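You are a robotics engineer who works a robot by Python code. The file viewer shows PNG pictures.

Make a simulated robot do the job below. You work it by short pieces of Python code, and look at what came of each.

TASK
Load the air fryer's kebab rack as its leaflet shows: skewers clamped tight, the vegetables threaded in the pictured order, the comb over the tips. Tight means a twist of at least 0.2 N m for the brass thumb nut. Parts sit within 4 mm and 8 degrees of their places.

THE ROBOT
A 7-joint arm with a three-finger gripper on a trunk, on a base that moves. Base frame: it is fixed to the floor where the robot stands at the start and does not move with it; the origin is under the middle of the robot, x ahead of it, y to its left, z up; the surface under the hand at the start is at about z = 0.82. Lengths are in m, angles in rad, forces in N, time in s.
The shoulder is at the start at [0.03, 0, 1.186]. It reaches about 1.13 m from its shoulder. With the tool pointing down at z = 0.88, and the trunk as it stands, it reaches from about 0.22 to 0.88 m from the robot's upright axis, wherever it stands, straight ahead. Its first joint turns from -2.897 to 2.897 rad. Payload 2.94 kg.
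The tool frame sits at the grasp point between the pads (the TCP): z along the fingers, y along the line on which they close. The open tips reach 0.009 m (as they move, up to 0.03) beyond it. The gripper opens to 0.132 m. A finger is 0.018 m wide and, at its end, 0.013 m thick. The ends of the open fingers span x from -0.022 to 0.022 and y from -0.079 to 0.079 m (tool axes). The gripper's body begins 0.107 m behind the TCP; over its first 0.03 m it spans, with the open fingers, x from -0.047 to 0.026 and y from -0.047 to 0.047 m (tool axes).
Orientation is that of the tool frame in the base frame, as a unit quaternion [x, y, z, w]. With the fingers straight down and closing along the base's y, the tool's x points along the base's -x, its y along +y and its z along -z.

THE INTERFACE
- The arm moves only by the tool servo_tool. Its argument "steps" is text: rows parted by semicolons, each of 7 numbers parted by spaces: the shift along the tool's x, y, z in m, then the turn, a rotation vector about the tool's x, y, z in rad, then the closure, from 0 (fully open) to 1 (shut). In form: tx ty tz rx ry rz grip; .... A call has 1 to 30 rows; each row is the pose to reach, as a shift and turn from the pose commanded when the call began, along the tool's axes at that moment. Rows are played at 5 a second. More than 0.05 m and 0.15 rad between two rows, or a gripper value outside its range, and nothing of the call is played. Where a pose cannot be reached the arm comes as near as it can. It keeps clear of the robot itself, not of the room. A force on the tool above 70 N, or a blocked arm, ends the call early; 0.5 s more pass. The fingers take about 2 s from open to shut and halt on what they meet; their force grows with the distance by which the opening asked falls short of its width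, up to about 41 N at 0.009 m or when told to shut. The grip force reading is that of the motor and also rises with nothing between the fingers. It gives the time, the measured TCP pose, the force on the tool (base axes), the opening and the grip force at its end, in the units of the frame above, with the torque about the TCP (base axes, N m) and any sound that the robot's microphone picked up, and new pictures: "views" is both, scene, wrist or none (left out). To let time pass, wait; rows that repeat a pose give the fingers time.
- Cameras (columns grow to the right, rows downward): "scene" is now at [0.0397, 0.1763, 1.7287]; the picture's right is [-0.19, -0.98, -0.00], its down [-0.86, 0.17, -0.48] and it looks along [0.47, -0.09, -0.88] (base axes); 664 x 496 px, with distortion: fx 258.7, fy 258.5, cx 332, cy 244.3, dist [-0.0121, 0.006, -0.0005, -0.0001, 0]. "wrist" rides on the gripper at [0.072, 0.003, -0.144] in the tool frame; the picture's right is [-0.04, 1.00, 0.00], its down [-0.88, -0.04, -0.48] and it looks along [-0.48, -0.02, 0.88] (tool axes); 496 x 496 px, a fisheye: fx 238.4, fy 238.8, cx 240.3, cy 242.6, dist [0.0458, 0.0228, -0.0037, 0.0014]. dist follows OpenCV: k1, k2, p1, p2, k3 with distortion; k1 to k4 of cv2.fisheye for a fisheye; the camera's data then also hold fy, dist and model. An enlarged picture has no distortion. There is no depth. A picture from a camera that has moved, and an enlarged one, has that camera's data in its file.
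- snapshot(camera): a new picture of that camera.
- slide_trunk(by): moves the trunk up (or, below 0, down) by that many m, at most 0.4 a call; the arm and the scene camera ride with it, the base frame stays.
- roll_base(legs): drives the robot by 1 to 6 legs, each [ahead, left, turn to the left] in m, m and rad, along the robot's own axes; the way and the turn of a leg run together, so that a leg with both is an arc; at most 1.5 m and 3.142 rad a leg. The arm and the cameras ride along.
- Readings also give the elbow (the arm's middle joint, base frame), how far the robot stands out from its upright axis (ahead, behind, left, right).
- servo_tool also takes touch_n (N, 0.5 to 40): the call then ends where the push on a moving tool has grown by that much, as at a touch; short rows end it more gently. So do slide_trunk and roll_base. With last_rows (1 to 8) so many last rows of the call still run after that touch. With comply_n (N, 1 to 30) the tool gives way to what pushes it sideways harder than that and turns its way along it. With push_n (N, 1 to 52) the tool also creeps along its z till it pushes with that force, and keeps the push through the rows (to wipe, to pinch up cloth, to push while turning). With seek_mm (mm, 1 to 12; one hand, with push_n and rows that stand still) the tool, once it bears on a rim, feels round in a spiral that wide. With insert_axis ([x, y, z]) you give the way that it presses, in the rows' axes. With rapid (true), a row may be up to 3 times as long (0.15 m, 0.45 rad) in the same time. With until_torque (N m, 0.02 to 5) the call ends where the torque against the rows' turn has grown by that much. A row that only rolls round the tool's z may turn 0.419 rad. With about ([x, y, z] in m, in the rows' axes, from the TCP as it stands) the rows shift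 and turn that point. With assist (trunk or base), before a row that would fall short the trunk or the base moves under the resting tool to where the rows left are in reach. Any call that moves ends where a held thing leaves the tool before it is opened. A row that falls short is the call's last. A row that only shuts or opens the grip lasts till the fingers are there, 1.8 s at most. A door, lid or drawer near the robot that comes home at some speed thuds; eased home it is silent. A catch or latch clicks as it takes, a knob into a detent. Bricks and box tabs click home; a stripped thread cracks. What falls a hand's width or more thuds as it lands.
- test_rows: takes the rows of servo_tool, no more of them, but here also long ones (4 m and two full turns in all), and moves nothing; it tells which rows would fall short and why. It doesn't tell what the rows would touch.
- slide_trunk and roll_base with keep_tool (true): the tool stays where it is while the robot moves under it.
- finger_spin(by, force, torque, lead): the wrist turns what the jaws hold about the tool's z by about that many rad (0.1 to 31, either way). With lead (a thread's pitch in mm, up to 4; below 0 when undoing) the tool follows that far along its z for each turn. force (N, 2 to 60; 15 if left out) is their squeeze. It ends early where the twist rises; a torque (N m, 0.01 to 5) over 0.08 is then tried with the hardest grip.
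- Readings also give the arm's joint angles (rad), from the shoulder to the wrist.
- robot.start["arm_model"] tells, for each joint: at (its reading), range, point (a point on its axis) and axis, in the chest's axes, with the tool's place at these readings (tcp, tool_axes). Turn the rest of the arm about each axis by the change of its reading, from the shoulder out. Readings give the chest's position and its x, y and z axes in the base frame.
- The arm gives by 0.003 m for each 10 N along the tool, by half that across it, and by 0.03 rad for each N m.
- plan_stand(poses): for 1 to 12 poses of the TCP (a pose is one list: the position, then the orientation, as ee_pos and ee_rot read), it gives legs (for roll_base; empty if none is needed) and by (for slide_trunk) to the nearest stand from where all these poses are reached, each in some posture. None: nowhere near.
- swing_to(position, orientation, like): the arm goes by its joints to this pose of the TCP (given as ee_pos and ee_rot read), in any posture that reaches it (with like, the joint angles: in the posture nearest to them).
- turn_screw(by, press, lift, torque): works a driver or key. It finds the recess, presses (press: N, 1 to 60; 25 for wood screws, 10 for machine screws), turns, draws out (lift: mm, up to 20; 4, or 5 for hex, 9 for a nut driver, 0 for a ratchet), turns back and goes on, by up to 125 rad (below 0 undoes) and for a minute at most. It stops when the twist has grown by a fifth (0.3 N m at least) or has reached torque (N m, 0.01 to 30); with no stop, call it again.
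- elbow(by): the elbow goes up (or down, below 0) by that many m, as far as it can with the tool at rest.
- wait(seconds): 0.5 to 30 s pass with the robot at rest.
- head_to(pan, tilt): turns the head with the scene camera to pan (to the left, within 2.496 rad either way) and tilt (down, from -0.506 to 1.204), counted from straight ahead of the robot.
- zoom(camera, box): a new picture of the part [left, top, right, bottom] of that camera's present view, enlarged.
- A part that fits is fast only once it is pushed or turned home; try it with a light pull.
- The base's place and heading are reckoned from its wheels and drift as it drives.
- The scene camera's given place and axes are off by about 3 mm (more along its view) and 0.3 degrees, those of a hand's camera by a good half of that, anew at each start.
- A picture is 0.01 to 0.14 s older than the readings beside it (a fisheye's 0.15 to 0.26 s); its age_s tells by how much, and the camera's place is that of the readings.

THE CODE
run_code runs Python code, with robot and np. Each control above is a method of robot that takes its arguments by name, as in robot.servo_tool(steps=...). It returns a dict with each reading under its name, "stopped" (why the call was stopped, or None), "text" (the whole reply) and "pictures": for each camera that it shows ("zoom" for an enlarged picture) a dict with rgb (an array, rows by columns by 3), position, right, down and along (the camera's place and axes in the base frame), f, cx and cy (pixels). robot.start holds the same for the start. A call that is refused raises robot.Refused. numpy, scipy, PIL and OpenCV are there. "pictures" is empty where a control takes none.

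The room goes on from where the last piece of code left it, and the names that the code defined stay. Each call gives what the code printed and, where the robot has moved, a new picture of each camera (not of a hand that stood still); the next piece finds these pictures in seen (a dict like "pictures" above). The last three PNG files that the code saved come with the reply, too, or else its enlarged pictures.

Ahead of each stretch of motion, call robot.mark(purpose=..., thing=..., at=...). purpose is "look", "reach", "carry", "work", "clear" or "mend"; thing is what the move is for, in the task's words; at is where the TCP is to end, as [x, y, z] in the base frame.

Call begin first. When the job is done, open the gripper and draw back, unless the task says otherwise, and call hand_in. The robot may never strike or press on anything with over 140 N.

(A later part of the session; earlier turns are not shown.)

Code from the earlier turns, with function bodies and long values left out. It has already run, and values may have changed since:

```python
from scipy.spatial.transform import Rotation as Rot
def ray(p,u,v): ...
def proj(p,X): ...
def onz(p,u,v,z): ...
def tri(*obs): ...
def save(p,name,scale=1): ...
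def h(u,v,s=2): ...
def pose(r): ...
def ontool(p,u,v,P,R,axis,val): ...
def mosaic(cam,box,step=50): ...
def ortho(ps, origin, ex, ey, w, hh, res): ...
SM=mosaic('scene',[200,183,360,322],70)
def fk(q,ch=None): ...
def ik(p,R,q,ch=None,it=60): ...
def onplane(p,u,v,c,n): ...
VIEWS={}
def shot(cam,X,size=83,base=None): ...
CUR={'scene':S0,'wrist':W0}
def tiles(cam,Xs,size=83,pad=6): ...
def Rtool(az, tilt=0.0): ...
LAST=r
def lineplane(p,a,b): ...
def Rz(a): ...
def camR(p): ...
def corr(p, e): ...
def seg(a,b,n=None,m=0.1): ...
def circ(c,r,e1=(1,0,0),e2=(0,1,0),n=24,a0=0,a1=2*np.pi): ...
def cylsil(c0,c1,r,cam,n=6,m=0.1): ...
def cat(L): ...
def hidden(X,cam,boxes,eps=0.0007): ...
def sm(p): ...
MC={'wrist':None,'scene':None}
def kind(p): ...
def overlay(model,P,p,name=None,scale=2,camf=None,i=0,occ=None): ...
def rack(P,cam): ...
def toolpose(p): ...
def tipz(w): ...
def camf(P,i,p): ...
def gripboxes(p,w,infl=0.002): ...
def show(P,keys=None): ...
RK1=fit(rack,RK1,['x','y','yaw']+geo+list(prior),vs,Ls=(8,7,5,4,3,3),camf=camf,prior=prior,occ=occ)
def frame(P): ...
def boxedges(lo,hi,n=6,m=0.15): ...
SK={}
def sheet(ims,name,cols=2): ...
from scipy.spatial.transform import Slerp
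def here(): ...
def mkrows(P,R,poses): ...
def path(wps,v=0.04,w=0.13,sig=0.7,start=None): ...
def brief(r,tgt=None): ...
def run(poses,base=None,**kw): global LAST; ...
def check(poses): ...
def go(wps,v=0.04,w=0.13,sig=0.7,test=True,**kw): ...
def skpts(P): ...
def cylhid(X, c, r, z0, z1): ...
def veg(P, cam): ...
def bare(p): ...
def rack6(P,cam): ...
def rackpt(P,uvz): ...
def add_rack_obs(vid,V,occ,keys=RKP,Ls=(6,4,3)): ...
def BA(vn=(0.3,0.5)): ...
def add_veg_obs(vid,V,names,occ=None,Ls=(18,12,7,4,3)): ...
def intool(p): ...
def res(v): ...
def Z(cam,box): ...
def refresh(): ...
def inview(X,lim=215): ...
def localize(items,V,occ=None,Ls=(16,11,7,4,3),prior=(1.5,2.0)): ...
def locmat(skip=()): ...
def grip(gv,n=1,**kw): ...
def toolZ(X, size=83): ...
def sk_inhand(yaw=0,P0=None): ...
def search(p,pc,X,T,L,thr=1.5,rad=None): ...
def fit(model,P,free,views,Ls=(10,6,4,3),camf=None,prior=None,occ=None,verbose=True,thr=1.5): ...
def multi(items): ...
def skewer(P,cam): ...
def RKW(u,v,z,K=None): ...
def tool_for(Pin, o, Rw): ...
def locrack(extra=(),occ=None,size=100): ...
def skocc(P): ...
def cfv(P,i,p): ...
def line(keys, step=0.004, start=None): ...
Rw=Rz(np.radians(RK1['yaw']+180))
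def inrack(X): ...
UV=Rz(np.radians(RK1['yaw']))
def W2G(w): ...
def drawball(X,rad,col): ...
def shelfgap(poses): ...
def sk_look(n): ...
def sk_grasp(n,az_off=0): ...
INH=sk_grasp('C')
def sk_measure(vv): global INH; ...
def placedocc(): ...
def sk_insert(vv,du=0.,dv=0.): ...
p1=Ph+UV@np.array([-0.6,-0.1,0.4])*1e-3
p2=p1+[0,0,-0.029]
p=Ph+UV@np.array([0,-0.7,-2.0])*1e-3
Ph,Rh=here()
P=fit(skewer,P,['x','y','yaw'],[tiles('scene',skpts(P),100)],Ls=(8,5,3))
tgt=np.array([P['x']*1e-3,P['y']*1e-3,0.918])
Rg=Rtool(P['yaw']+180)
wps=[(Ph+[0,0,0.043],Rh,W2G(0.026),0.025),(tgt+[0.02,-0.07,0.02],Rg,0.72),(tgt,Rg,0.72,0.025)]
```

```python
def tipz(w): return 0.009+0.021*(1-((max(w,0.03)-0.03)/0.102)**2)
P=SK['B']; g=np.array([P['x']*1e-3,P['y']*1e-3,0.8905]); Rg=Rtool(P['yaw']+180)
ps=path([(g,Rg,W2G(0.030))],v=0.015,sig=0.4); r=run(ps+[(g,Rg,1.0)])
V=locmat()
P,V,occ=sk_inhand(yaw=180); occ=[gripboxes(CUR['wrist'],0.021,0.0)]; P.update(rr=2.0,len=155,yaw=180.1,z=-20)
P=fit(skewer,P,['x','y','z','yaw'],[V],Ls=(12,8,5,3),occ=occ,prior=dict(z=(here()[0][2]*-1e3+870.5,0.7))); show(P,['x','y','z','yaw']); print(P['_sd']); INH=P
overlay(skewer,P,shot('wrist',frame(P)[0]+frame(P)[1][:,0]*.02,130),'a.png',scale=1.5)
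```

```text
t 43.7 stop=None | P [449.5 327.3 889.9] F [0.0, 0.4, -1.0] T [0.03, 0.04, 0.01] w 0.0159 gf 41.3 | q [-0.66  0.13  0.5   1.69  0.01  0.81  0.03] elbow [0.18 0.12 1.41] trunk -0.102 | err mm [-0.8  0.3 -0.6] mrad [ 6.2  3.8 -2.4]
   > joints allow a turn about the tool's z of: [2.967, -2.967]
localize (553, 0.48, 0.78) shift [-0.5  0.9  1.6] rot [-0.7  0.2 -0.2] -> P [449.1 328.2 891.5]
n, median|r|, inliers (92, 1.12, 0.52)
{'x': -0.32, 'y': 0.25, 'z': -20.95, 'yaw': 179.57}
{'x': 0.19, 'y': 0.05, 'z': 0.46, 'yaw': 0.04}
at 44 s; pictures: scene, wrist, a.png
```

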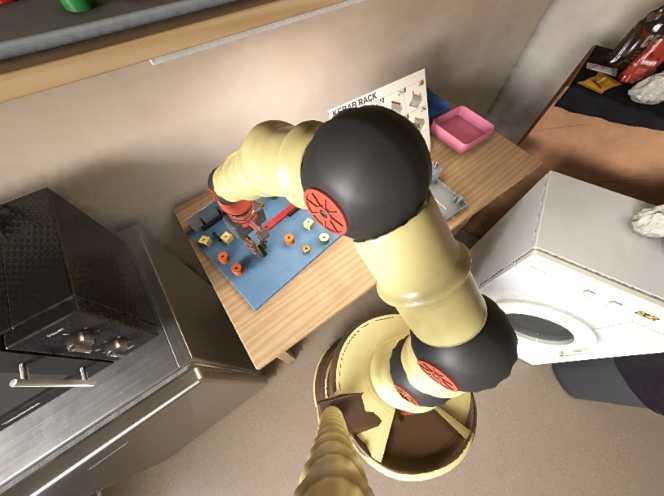

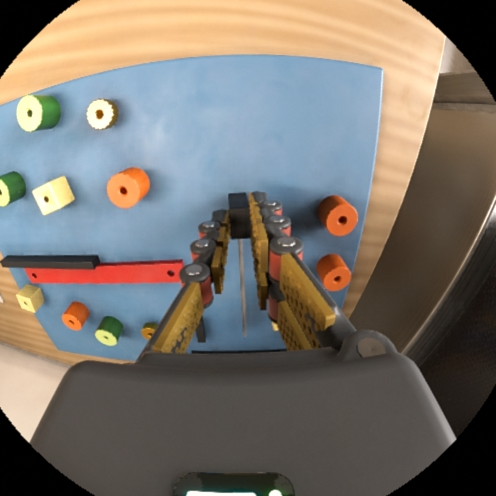

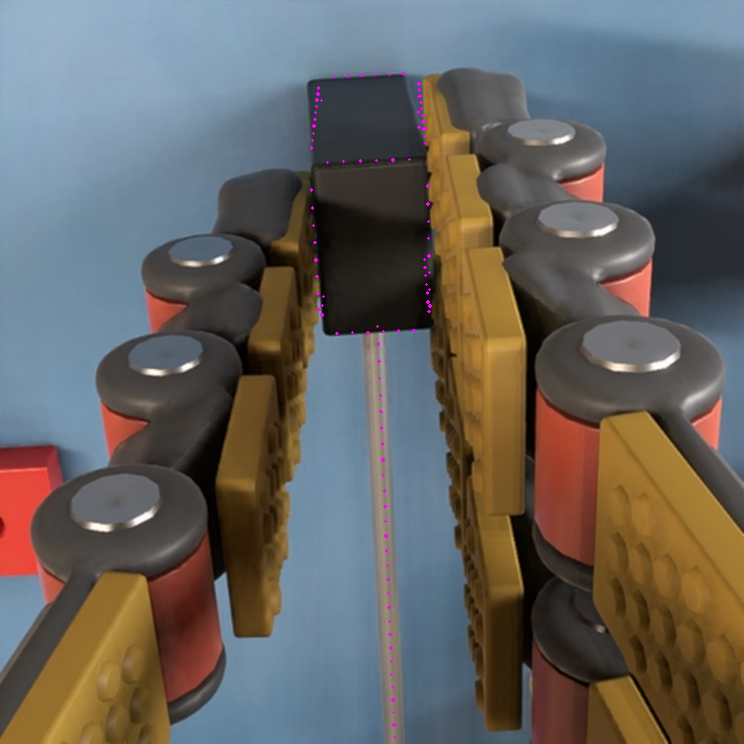

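```python
Ph,Rh=here(); INH.update(y=0,yaw=179.8)
ph,Rt=tool_for(INH,RKW(0,-RK1['pit'],40+6),Rw)
robot.mark(purpose='carry',thing='skewer',at=list(ph-[0,0,0.034]))
wps=[(Ph+[0,0,0.04],Rh,1.0,0.025),([0.48,0.10,0.985],Rtool(135)),([0.60,-0.22,1.0],Rtool(45)),(ph+[0,0,0.038],Rt),(ph,Rt,1.0,0.018)]
ps=path(wps,sig=0.6,w=0.17); print(len(ps),shelfgap(ps))
def sk_measure(vv):
    global INH
    V=locrack(occ=skocc(INH)+placedocc())
    P,Vs,oc=sk_inhand(P0=INH); oc=[gripboxes(CUR['wrist'],0.021,0.0)]
    P=fit(skewer,P,['x','y','z','yaw','roll'],[Vs],Ls=(10,7,5,4,3),occ=oc,prior=dict(z=.3)); show(P,['x','y','z','yaw','roll']); print(P['_sd']); INH=P
    o,R=frame(P); print('bottom',inrack(o-R[:,2]*0.040)-[0,vv,0],'axes',Rot.from_matrix(Rw.T@R).as_rotvec()*1e3)
    a=shot('wrist',o-R[:,2]*0.03,70); b=shot('scene',RKW(0,vv,0),30)
    sheet([overlay(multi([(rack6,RK1),(skewer,P)]),{},a,scale=1.5),overlay(multi([(rack6,RK1),(skewer,P)]),{},b,scale=1.2)],'a.png')
if len(ps)<=30 and check(ps): r=run(ps,rapid=True); sk_measure(-RK1['pit'])
```

```text
26 (0.081, array([ 0.45,  0.48,  0.31,  1.23, -0.  ,  1.13,  2.27]))
26 rows: every row is in reach
t 50.0 stop=None | P [ 645.4 -291.8  953.7] F [-0.8, 0.3, -0.1] T [0.02, 0.01, 0.01] w 0.0159 gf 41.4 | q [0.45 0.46 0.32 1.24 0.01 1.12 2.26] elbow [ 0.29 -0.13  1.37] trunk -0.102 | err mm [ 2.5  1.1 -1.5] mrad [ 8.9 -1.   1.4]
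   > joints allow a turn about the tool's z of: [0.698, -5.236]
localize (150, 0.65, 0.79) shift [ 0.3 -1.6  0. ] rot [-0.9  1.5  0.5] -> P [ 645.7 -293.4  953.7]
n, median|r|, inliers (111, 0.81, 0.69)
{'x': -0.31, 'y': -0.05, 'z': -20.86, 'yaw': 180.11, 'roll': -3.15}
{'x': 0.12, 'y': 0.05, 'z': 0.26, 'yaw': 0.04, 'roll': 0.15}
bottom [2.4993 1.0386 4.6657] axes [-62.5715   2.6055   7.374 ]
at 50 s; pictures: scene, wrist, a.png
```

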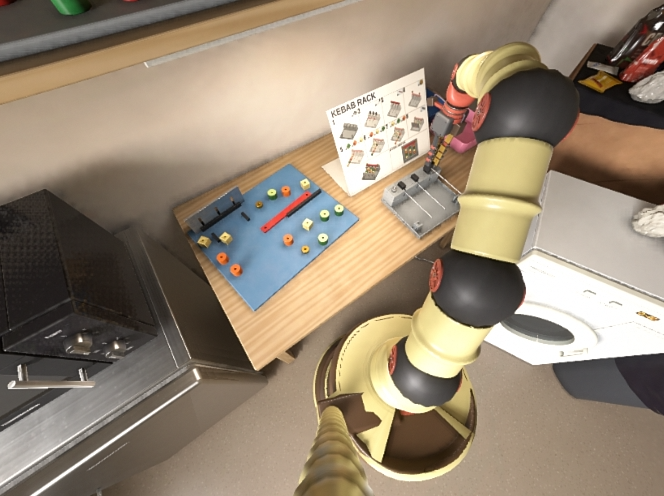

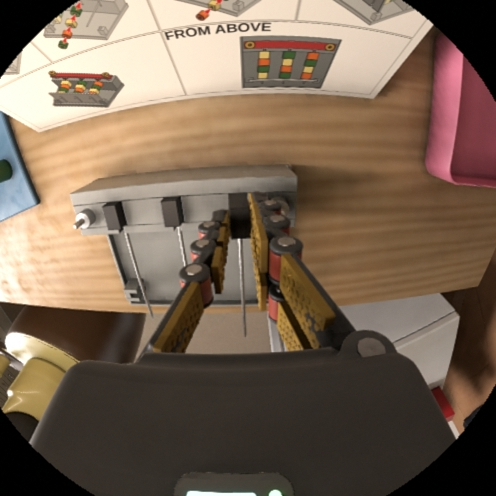

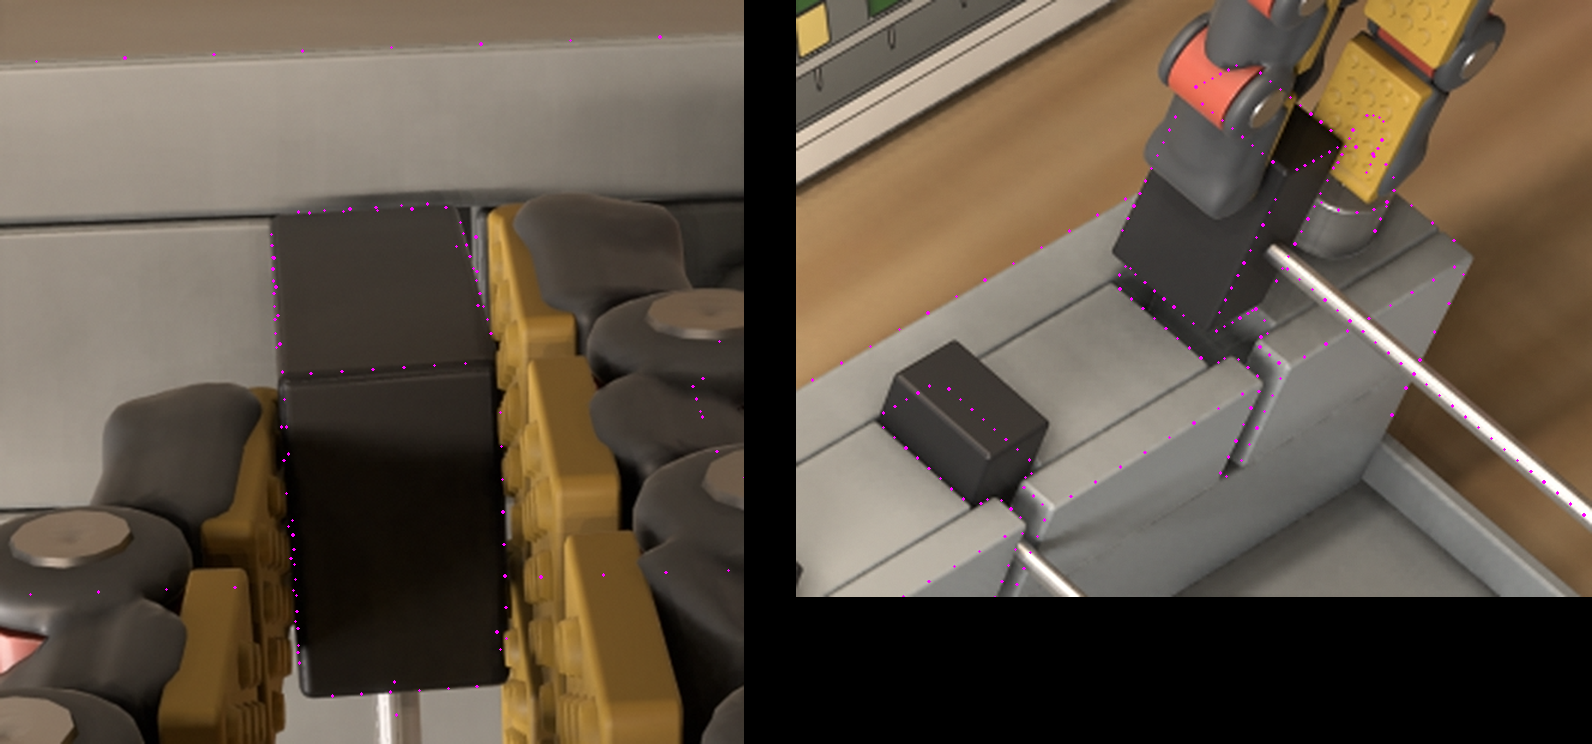

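```python
vv=-RK1['pit']
p1,Rt=tool_for(INH,RKW(-0.2,vv,40+3.5),Rw); p2,_=tool_for(INH,RKW(-0.2,vv,12-1.0),Rw)
Ph,Rh=here(); Rm=Slerp([0,1],Rot.from_matrix([Rh,Rt]))(0.6).as_matrix()
r=run([(Ph+(p1-Ph)*0.6,Rm,1.0),(p1,Rt,1.0)]+line([(p2,Rt,1.0)],0.004,start=(p1,Rt)),touch_n=6); sk_measure(vv)
```

```text
t 52.5 stop=None | P [ 641.6 -291.8  919.5] F [2.3, -1.8, 2.8] T [-0.02, -0.06, 0.03] w 0.0159 gf 41.1 | q [ 0.44  0.43  0.37  1.31 -0.04  0.98  2.31] elbow [ 0.29 -0.12  1.37] trunk -0.102 | err mm [-0.7  0.1 -0.6] mrad [-1.7 -4.9  2.8]
   > joints allow a turn about the tool's z of: [0.524, -5.236]
localize (151, 0.6, 0.78) shift [ 0.5 -0.5  3. ] rot [-0.6  3.9 -0.1] -> P [ 642.1 -292.2  922.5]
n, median|r|, inliers (95, 0.89, 0.68)
{'x': -0.2, 'y': -0.1, 'z': -20.72, 'yaw': 180.23, 'roll': -3.56}
{'x': 0.14, 'y': 0.05, 'z': 0.27, 'yaw': 0.05, 'roll': 0.19}
bottom [ -0.3507  -0.1404 -26.4908] axes [-4.6354 -0.1319  4.7203]
at 53 s; pictures: scene, wrist, a.png
```

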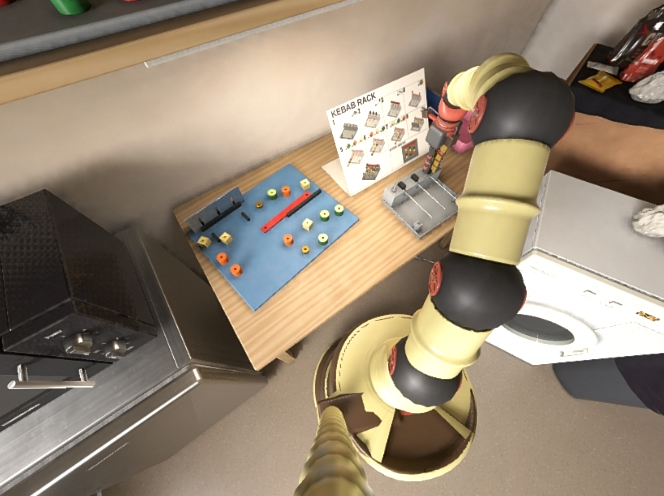

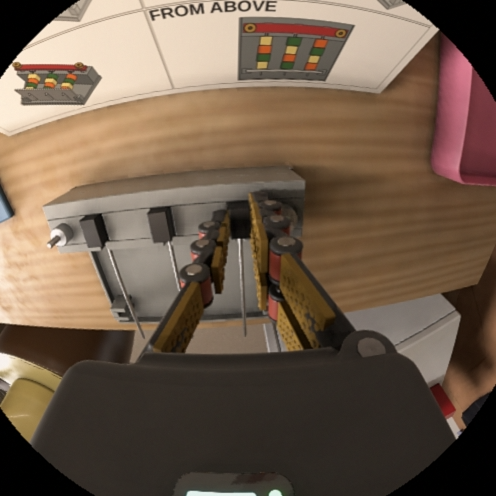

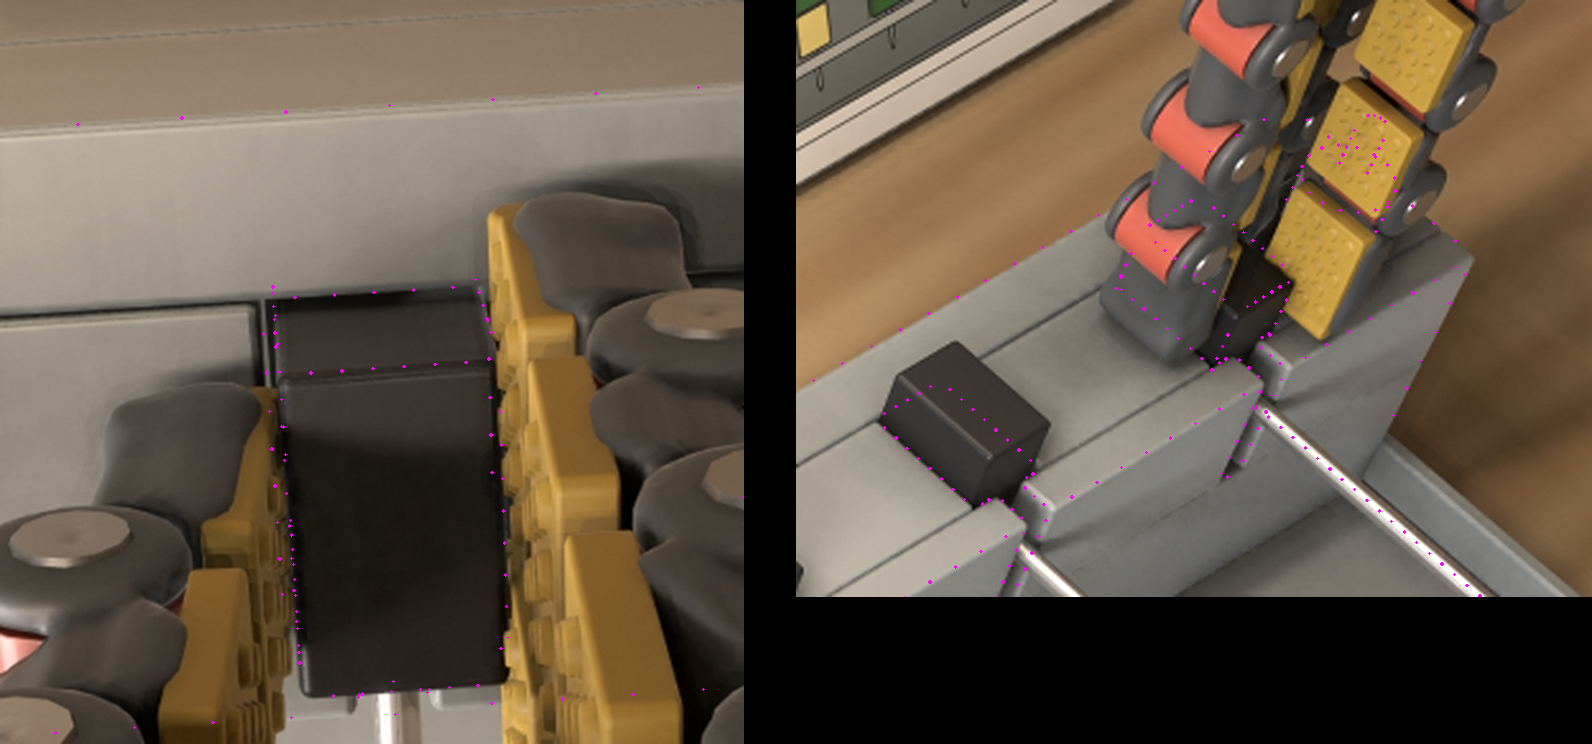

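```python
Ph,Rh=here(); p=Ph+np.array([0.3,-0.3,-0.7])*1e-3
robot.mark(purpose='clear',thing='skewer',at=list(Ph+[0,0,0.045]))
r=run([(p,Rh,1.0),(p,Rh,W2G(0.024))]); PLACED=[62,0,-62]
def bar(P,cam):
    o,R=frame(P); lo=(-P['hl'],-P['hw'],-P['th']); hi=(P['hl'],P['hw'],0)
    L=boxedges(lo,hi,(30,6,1),.08)+[circ((s*P['hx'],0,0),P['hr'],n=20) for s in (-1,1)]
    X,T=cat(L); return o+X@R.T*1e-3,T@R.T,[(o,R,np.array(lo)*1e-3,np.array(hi)*1e-3)]
def block(P,cam):
    o,R=frame(P); lo=(-P['hl'],-P['hw'],-P['th']); hi=(P['hl'],P['hw'],0)
    X,T=cat(boxedges(lo,hi,(int(P['_n']),3,3),.15)); return o+X@R.T*1e-3,T@R.T,[(o,R,np.array(lo)*1e-3,np.array(hi)*1e-3)]
sc=corr(SM[0],MC['scene'])
def from_ortho(col,row,z): return onz(sc,*proj(SM[0],[0.8-row*5e-4,0.6-col*5e-4,0.854])[0],z)
h1=from_ortho(590,521,.838); h2=from_ortho(902,294,.838); c=(h1+h2)/2*1e3; print(h1,h2,np.linalg.norm(h1-h2))
BAR=dict(x=c[0],y=c[1],z=838,yaw=np.degrees(np.arctan2(*(h1-h2)[[1,0]])),hl=112,hw=12,th=6,hx=98,hr=3.8)
a=from_ortho(743,442,.845); b=from_ortho(1005,266,.845); c=(a+b)/2*1e3
RAIL=dict(x=c[0],y=c[1],z=845,yaw=np.degrees(np.arctan2(*(a-b)[[1,0]])),hl=np.linalg.norm(a-b)*500,hw=5,th=14,_n=20)
vs=[VIEWS['s0m'],VIEWS['s1m'],VIEWS['w2m']]
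RAIL=fit(block,RAIL,['x','y','yaw','hl','hw','th'],vs[:2],Ls=(6,4,3)); show(RAIL)
ro=block(RAIL,np.zeros(3))[2]
BAR=fit(bar,BAR,['x','y','yaw','hl','hw','th','hx','hr'],vs[:2],Ls=(6,4,3),occ=[ro,ro]); show(BAR)
BAR2=fit(bar,BAR,['x','y','z','yaw','hl','hw','th','hx','hr'],vs[:2]+[VIEWS['w0m']],Ls=(4,3),occ=[ro,ro,ro]); show(BAR2)
s=shot('scene',frame(BAR)[0],85); overlay(multi([(bar,BAR),(block,RAIL)]),{},s,'a.png')
o,R=frame(BAR); o2,R2=frame(RAIL); print('rail end in bar frame',R.T@(o2+R2@np.array([RAIL['hl'],0,0])*1e-3-o))
```

```text
t 53.4 stop=None | P [ 641.2 -291.1  918.9] F [-0.2, -0.1, 3.0] T [0.04, 0.02, 0.0] w 0.0241 gf 0.1 | q [ 0.43  0.43  0.37  1.3  -0.04  0.99  2.32] elbow [ 0.29 -0.12  1.37] trunk -0.102 | err mm [-1.2  1.5 -2.9] mrad [0.4 0.9 1.3]
   > joints allow a turn about the tool's z of: [0.524, -5.236]
[0.5469 0.3058 0.838 ] [0.6623 0.1469 0.838 ] 0.19636403234011282
n, median|r|, inliers (158, 0.09, 0.95)
{'x': 627.03, 'y': 161.19, 'z': 845.0, 'yaw': 123.97, 'hl': 79.93, 'hw': 4.8, 'th': 15.0}
n, median|r|, inliers (243, 0.12, 0.99)
{'x': 604.19, 'y': 226.57, 'z': 838.0, 'yaw': 126.09, 'hl': 112.02, 'hw': 11.91, 'th': 7.18, 'hx': 98.05, 'hr': 3.77}
n, median|r|, inliers (323, 0.27, 0.82)
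{'x': 605.64, 'y': 226.71, 'z': 835.81, 'yaw': 126.11, 'hl': 112.32, 'hw': 11.93, 'th': 7.33, 'hx': 98.34, 'hr': 3.78}
rail end in bar frame [0.0136 0.0171 0.007 ]
at 53 s; pictures: scene, wrist, a.png
```

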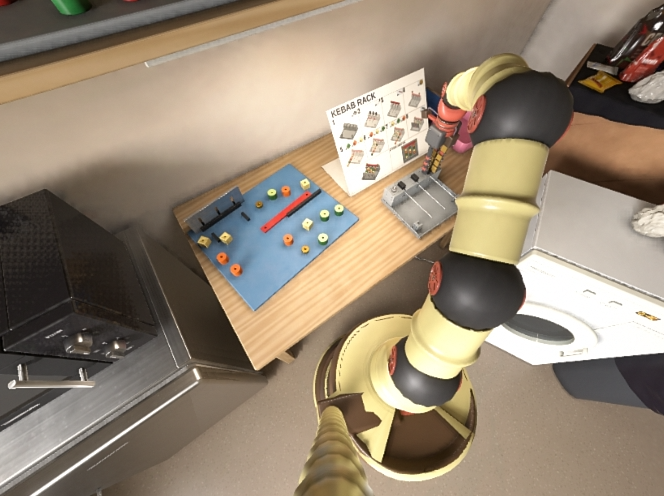

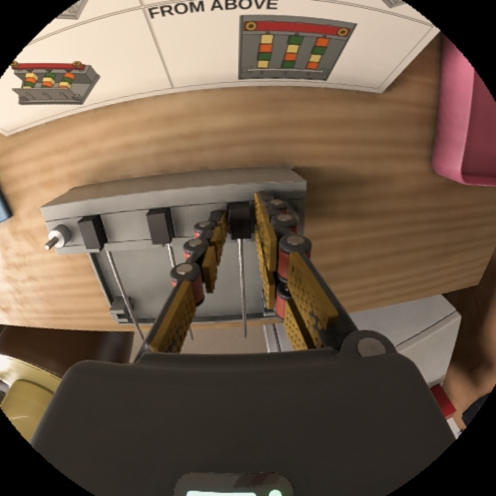

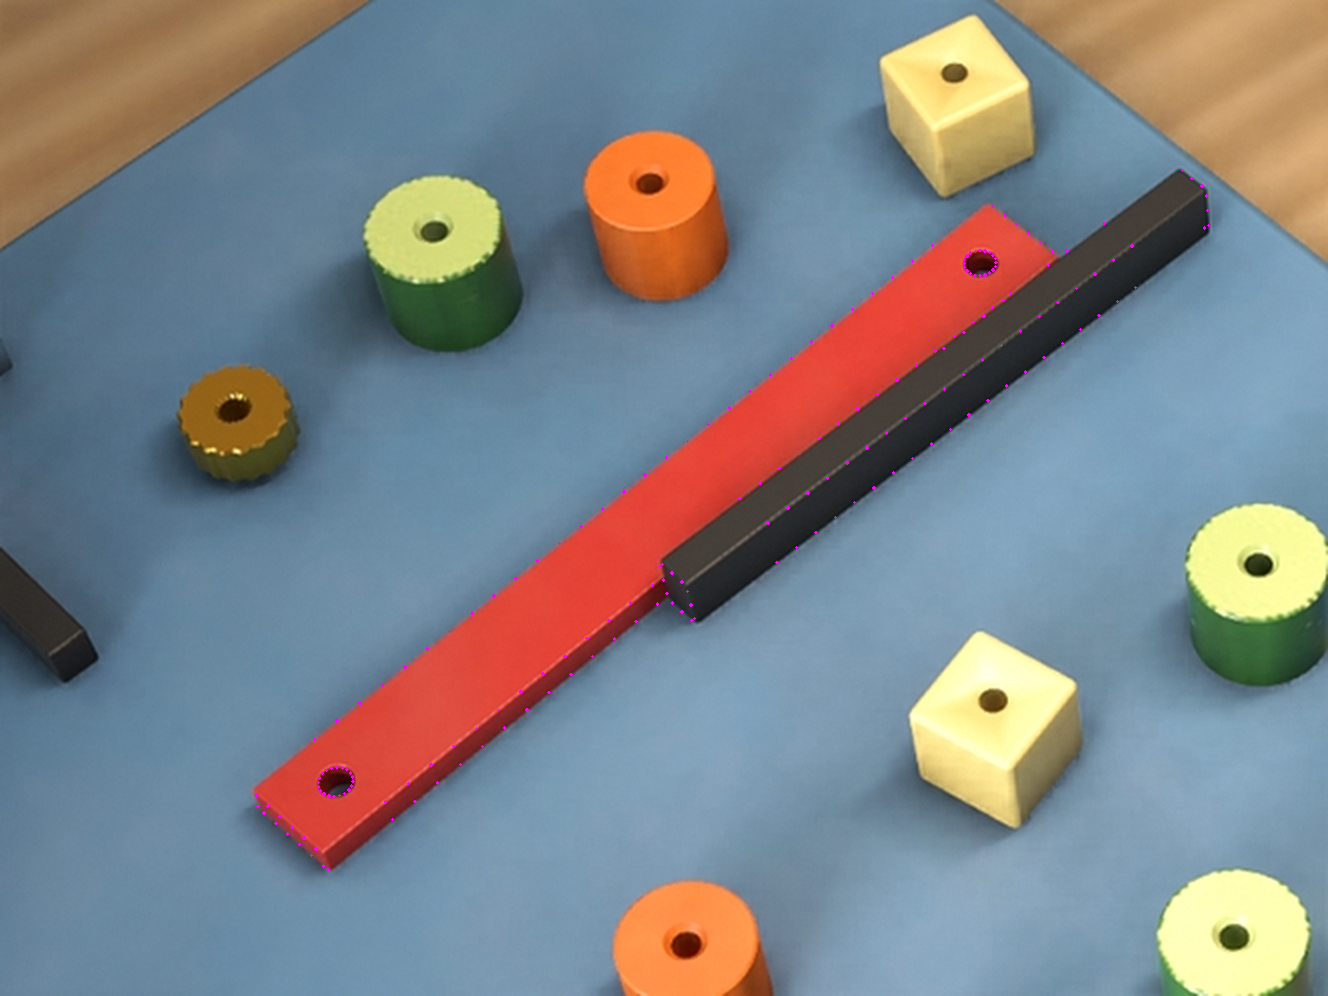

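```python
V=locrack(occ=placedocc()); Ph,Rh=here()
BAR.update(hl=112,hw=11.9,th=7.3,hx=98,hr=3.77)
o,R=frame(BAR); g=o+R[:,0]*0.028; tgt=np.array([g[0],g[1],0.892]); Rg=Rtool(BAR['yaw'])
robot.mark(purpose='reach',thing='red clamp bar',at=[g[0],g[1],0.862])
wps=[(Ph+Rh[:,2]*-0.043,Rh,W2G(0.024),0.025),(tgt+[0.0,-0.09,0.04],Rtool(118),W2G(0.042)),(tgt,Rg,W2G(0.042),0.025)]
ps=path(wps,sig=0.6); print(shelfgap(ps)); r=go(wps,sig=0.6)
V=locmat()
def barpts(P):
    o,R=frame(P); return [o+R@np.array([a*114,b*14,c])*1e-3 for a in(-1,1) for b in (-1,1) for c in (0,-8)]
V=tiles('wrist',barpts(BAR)); occ=[gripboxes(CUR['wrist'],LAST['width'])+ro]
B2=fit(bar,BAR,['x','y','z','yaw'],[V],Ls=(12,8,5,3),occ=occ); show(B2); print(B2['_sd'])
overlay(bar,B2,Z('wrist',[140,90,340,345]),'a.png',occ=occ[0])
```

```text
localize (138, 0.63, 0.8) shift [ 0.6 -1.1  0.4] rot [-1.4  0.2 -0.9] -> P [ 641.8 -292.2  919.3]
(0.052, array([-0.42,  0.33,  0.44,  1.46, -0.  ,  0.91,  1.36]))
21 rows: every row is in reach
t 58.7 stop=None | P [587.4 248.3 890.8] F [-0.2, 0.1, -0.1] T [0.0, 0.0, 0.0] w 0.0422 gf 0.0 | q [-0.42  0.31  0.45  1.47 -0.    0.9   1.37] elbow [0.26 0.1  1.38] trunk -0.102 | err mm [-0.3 -0.9 -1.2] mrad [-4.  -1.7 -3.9]
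   > joints allow a turn about the tool's z of: [1.571, -4.363]
localize (346, 0.77, 0.71) shift [0.1 1.3 0.2] rot [-0.9 -1.1 -1.3] -> P [587.5 249.6 891. ]
n, median|r|, inliers (173, 0.92, 0.62)
{'x': 603.87, 'y': 226.43, 'z': 838.79, 'yaw': 126.01, 'hl': 112.0, 'hw': 11.9, 'th': 7.3, 'hx': 98.0, 'hr': 3.77}
{'x': 0.04, 'y': 0.05, 'z': 0.11, 'yaw': 0.03}
at 59 s; pictures: scene, wrist, a.png
```

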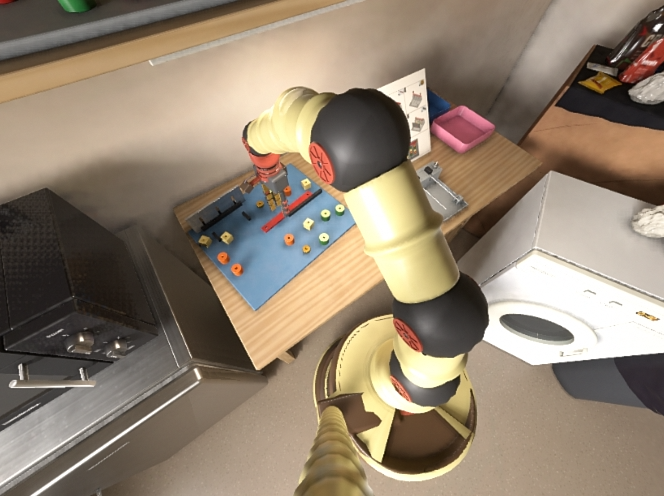

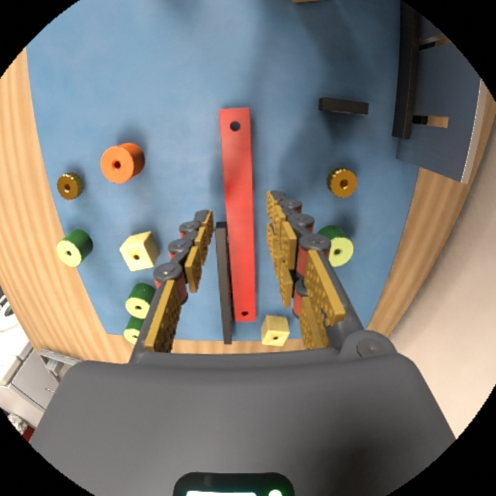

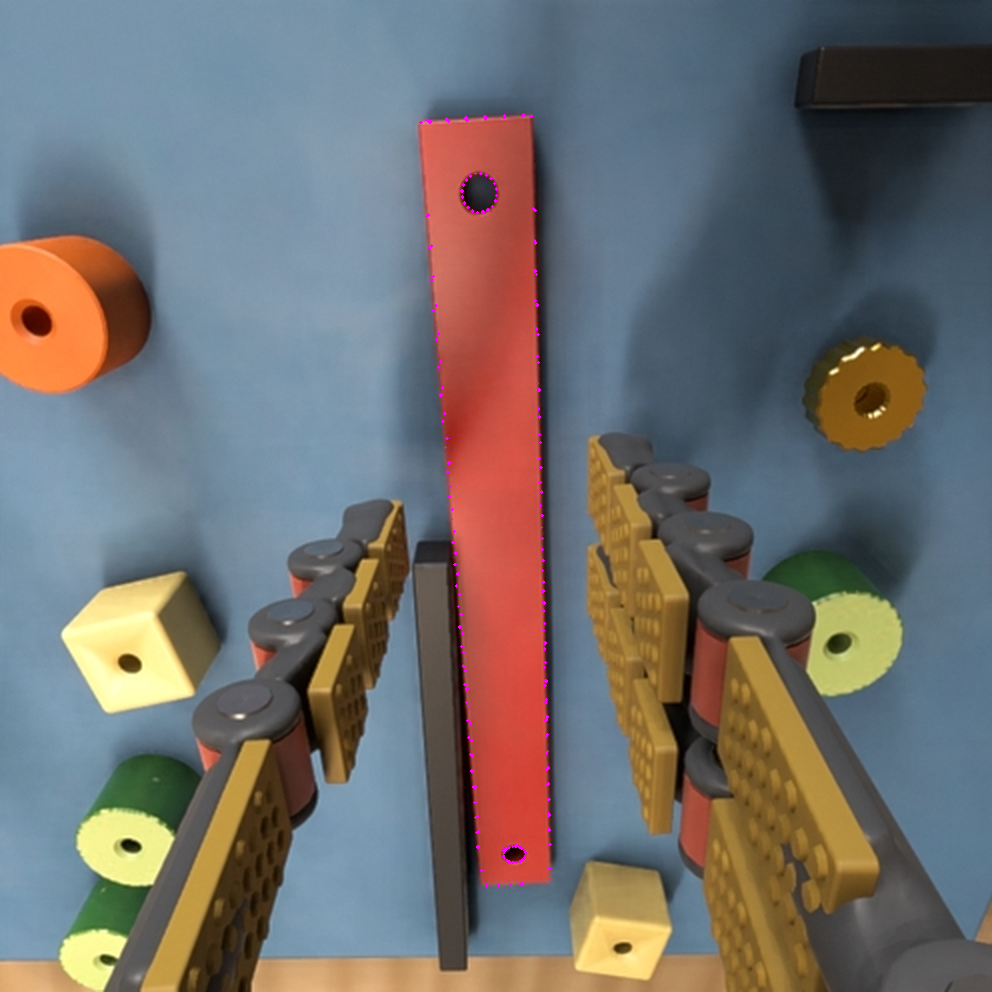

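```python
BAR=B2; o,R=frame(BAR); g=o+R[:,0]*0.028-R[:,1]*0.0003; g[2]=0.8618; Rg=Rtool(BAR['yaw'])
Ph,Rh=here()
r=run(line([(g+[0,0,0.014],Rg,W2G(0.036))],0.008)+line([(g,Rg,W2G(0.036))],0.004,start=(g+[0,0,0.014],Rg)),touch_n=4)
V=tiles('wrist',barpts(BAR)); V=localize([(bar,BAR)],V,occ=ro)
Ph,Rh=here(); print('tool in bar frame',R.T@(Ph-o)*1e3, Rot.from_matrix(Rg.T@Rh).as_rotvec()*1e3)
overlay(bar,BAR,Z('wrist',[180,160,300,280]),'a.png',occ=gripboxes(CUR['wrist'],LAST['width']))
```

```text
t 60.6 stop=None | P [589.4 248.3 860.4] F [-0.5, 0.4, -0.3] T [-0.01, 0.02, 0.01] w 0.0359 gf 0.0 | q [-0.42  0.34  0.48  1.47  0.    0.85  1.36] elbow [0.27 0.11 1.37] trunk -0.102 | err mm [ 1.8 -0.9 -1.4] mrad [ 2.1 -2.  -1.5]
   > joints allow a turn about the tool's z of: [1.571, -4.363]
localize (163, 0.67, 0.62) shift [-0.2 -0.2  1.5] rot [-2.6 -1.6 -2.2] -> P [589.2 248.1 861.9]
tool in bar frame [26.1784 -0.852  23.078 ] [-2.615  -2.5426  3.7263]
at 61 s; pictures: scene, wrist, a.png
```

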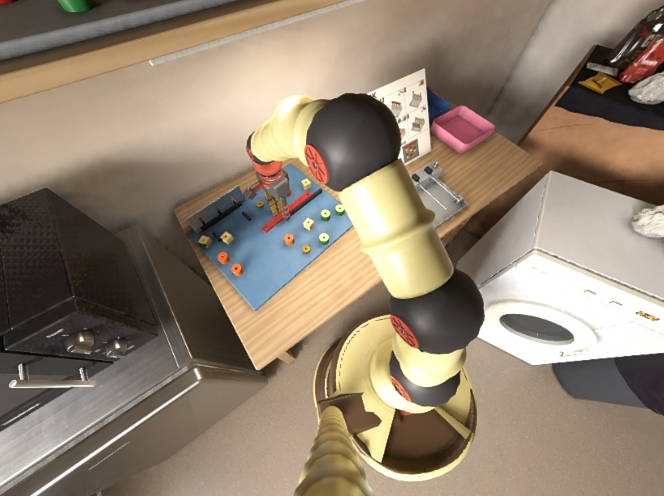

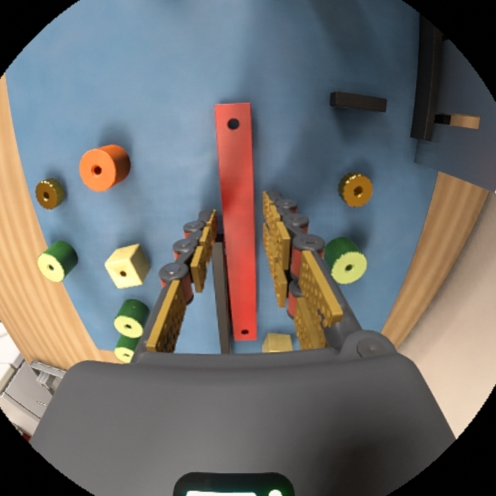

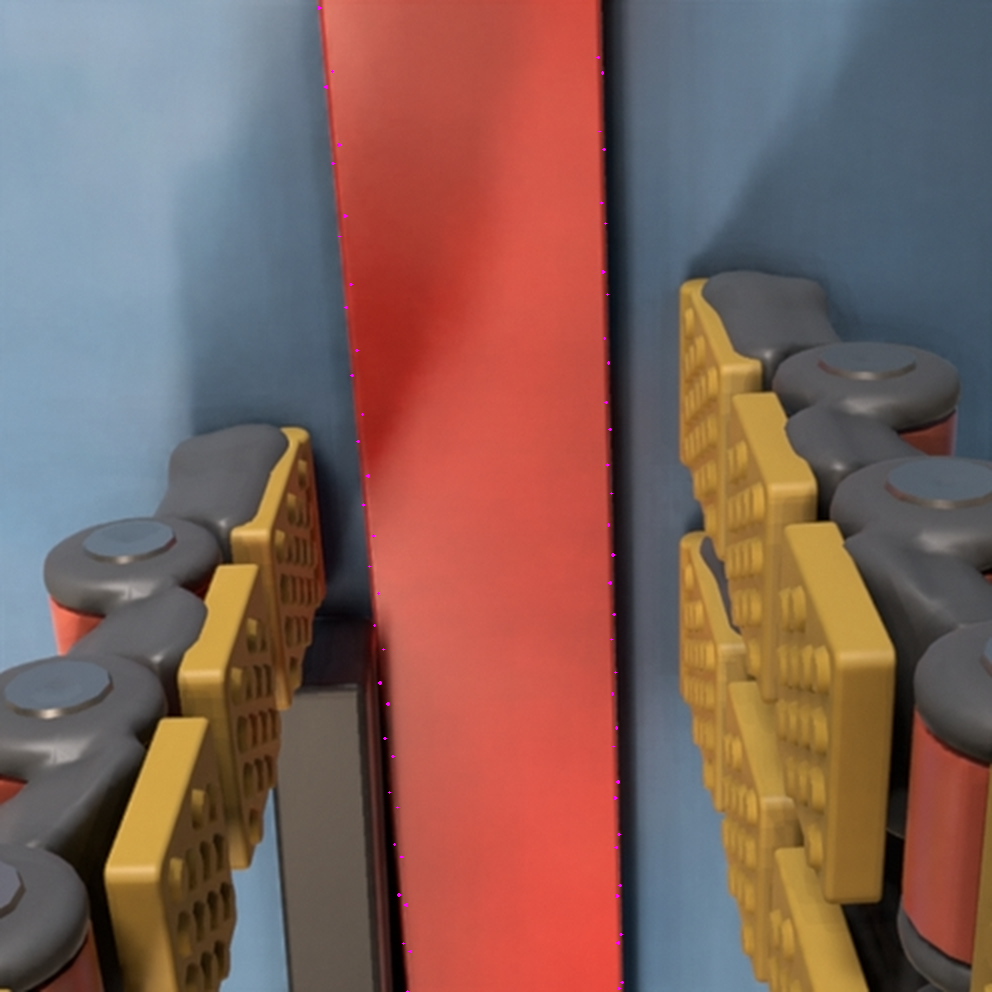

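```python
r=grip(1.0)
def handT():
    Ph,Rh=here(); return (Ph,Rh@np.diag([1,-1,-1.]))
def bar_inhand(P0,free=('x','y','z','yaw','pitch','roll')):
    P=dict(P0); P['_T']=handT(); V=tiles('wrist',barpts(P)); occ=[gripboxes(CUR['wrist'],0.026,0.0)]
    P=fit(bar,P,list(free),[V],Ls=(12,8,5,3,3),occ=occ,prior=dict(z=1,roll=1,pitch=1)); show(P,free); print(P['_sd']); return P
INB=bar_inhand(dict(BAR,x=-26.2,y=0,z=-23.1,yaw=0,pitch=0,roll=0))
overlay(bar,INB,Z('wrist',[140,90,340,345]),'a.png')
```

```text
t 61.8 stop=None | P [588.9 248.8 861.7] F [0.0, 0.8, 0.4] T [0.03, 0.04, 0.0] w 0.0239 gf 40.5 | q [-0.42  0.34  0.47  1.47  0.    0.86  1.35] elbow [0.27 0.11 1.37] trunk -0.102 | err mm [-0.3  0.7 -0.2] mrad [1.3 7.7 6.7]
   > mean force: [-0.04, -0.13, 0.29]
   > joints allow a turn about the tool's z of: [1.571, -4.363]
n, median|r|, inliers (162, 0.59, 0.73)
{'x': -26.32, 'y': 0.09, 'z': -22.25, 'yaw': -0.06, 'pitch': -0.3, 'roll': 0.67}
{'x': 0.06, 'y': 0.03, 'z': 0.22, 'yaw': 0.02, 'pitch': 0.13, 'roll': 0.37}
at 62 s; pictures: scene, wrist, a.png
```

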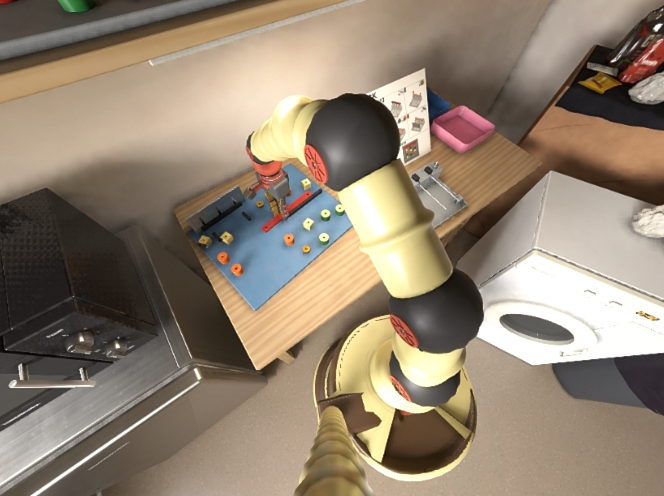

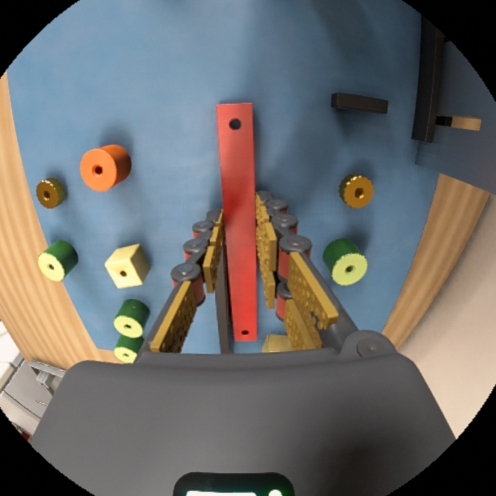

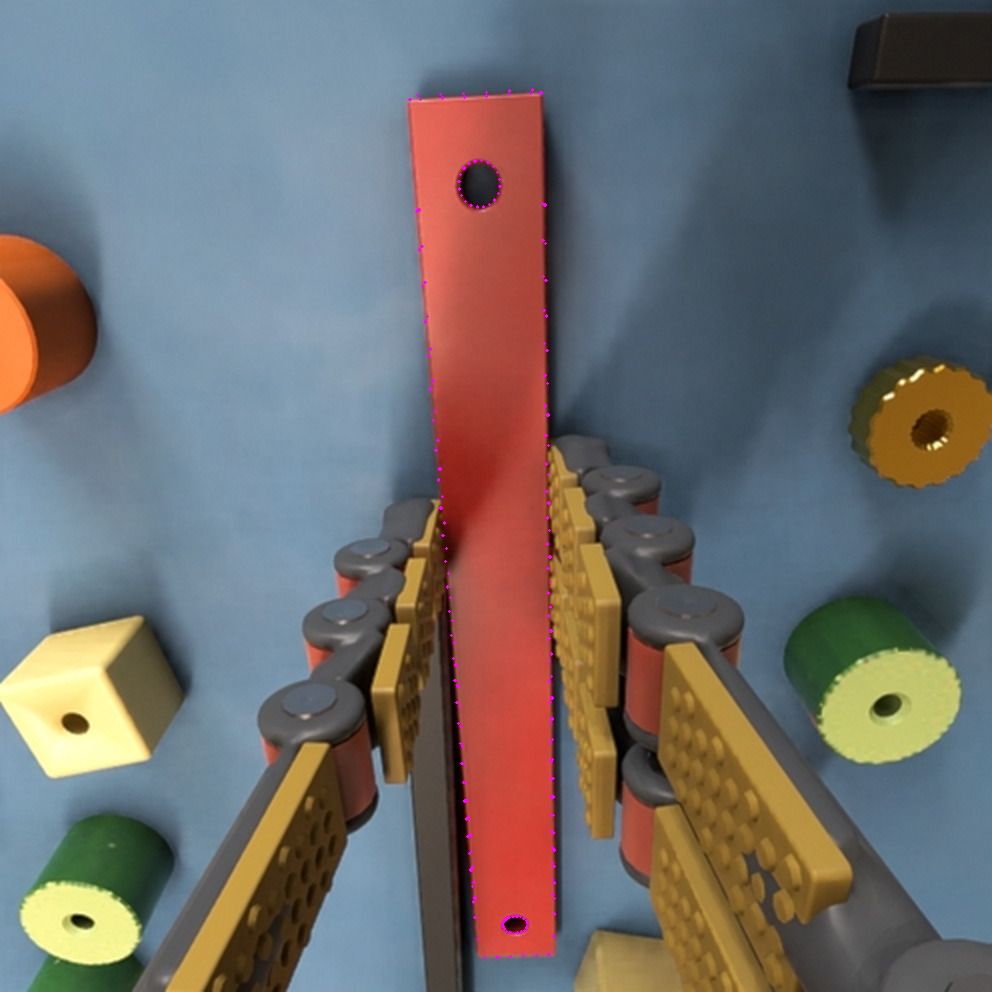

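```python
V=localize([(bar,BAR)],tiles('wrist',barpts(BAR)),occ=ro) if 0 else locmat()
Ph,Rh=here(); INB.update(roll=0,pitch=0,z=-22.6)
Rb=Rz(np.radians(RK1['yaw']+90))
ph,Rt=tool_for(INB,RKW(0,0,26+6+8),Rb)
robot.mark(purpose='carry',thing='red clamp bar',at=list(ph-[0,0,0.02]))
wps=[(Ph+[0,0,0.042],Rh,1.0,0.02),([0.53,0.10,0.965],Rtool(116)),(ph+[-0.005,0.012,0.024],Rt),(ph,Rt,1.0,0.015)]
r=go(wps,sig=0.7)
def barocc(P):
    Q=dict(P); Q['_T']=handT(); o,R=frame(Q); return [(o,R,(-.114,-.0135,-.0095),(.114,.0135,.001))]
def bar_measure():
    global INB
    V=locrack(occ=barocc(INB)+placedocc())
    INB=bar_inhand(INB); o,R=frame(INB)
    for s in (1,-1): print('hole',s,inrack(o+R@np.array([s*.098,0,-.008]))-[0,s*98,26])
    print('axes',Rot.from_matrix(Rb.T@R).as_rotvec()*1e3)
    ims=[overlay(multi([(rack6,RK1),(bar,INB)]),{},shot('wrist',RKW(0,s*98,26),50),scale=1.3) for s in (1,-1)]+[overlay(multi([(rack6,RK1),(bar,INB)]),{},shot('scene',RKW(0,s*98,26),30),scale=1) for s in (1,-1)]
    sheet(ims,'a.png')
bar_measure()
```

```text
localize (361, 0.99, 0.6) shift [-0.3 -0.4  0.2] rot [ 1.8 -0.4 -1.9] -> P [588.6 248.4 861.9]
19 rows: every row is in reach
t 66.6 stop=None | P [ 607.1 -211.   949.1] F [-0.1, -0.9, -1.7] T [0.01, 0.04, 0.01] w 0.0239 gf 40.7 | q [0.35 0.28 0.4  1.44 0.01 1.02 0.8 ] elbow [ 0.25 -0.08  1.4 ] trunk -0.102 | err mm [ 0.   1.3 -1.8] mrad [3.7 1.7 1.3]
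   > joints allow a turn about the tool's z of: [2.094, -3.665]
localize (135, 0.58, 0.76) shift [ 1.1 -0.9  1.6] rot [ 0.3  1.6 -1.3] -> P [ 608.2 -211.8  950.7]
n, median|r|, inliers (150, 0.54, 0.77)
{'x': -26.63, 'y': 0.31, 'z': -20.93, 'yaw': 0.06, 'pitch': -1.25, 'roll': -2.22}
{'x': 0.05, 'y': 0.03, 'z': 0.25, 'yaw': 0.02, 'pitch': 0.15, 'roll': 0.39}
hole 1 [ 1.0635 -0.0284 10.0418]
hole -1 [1.4581 0.0425 4.7865]
axes [-37.3715 -26.8508   1.5124]
at 67 s; pictures: scene, wrist, a.png
```

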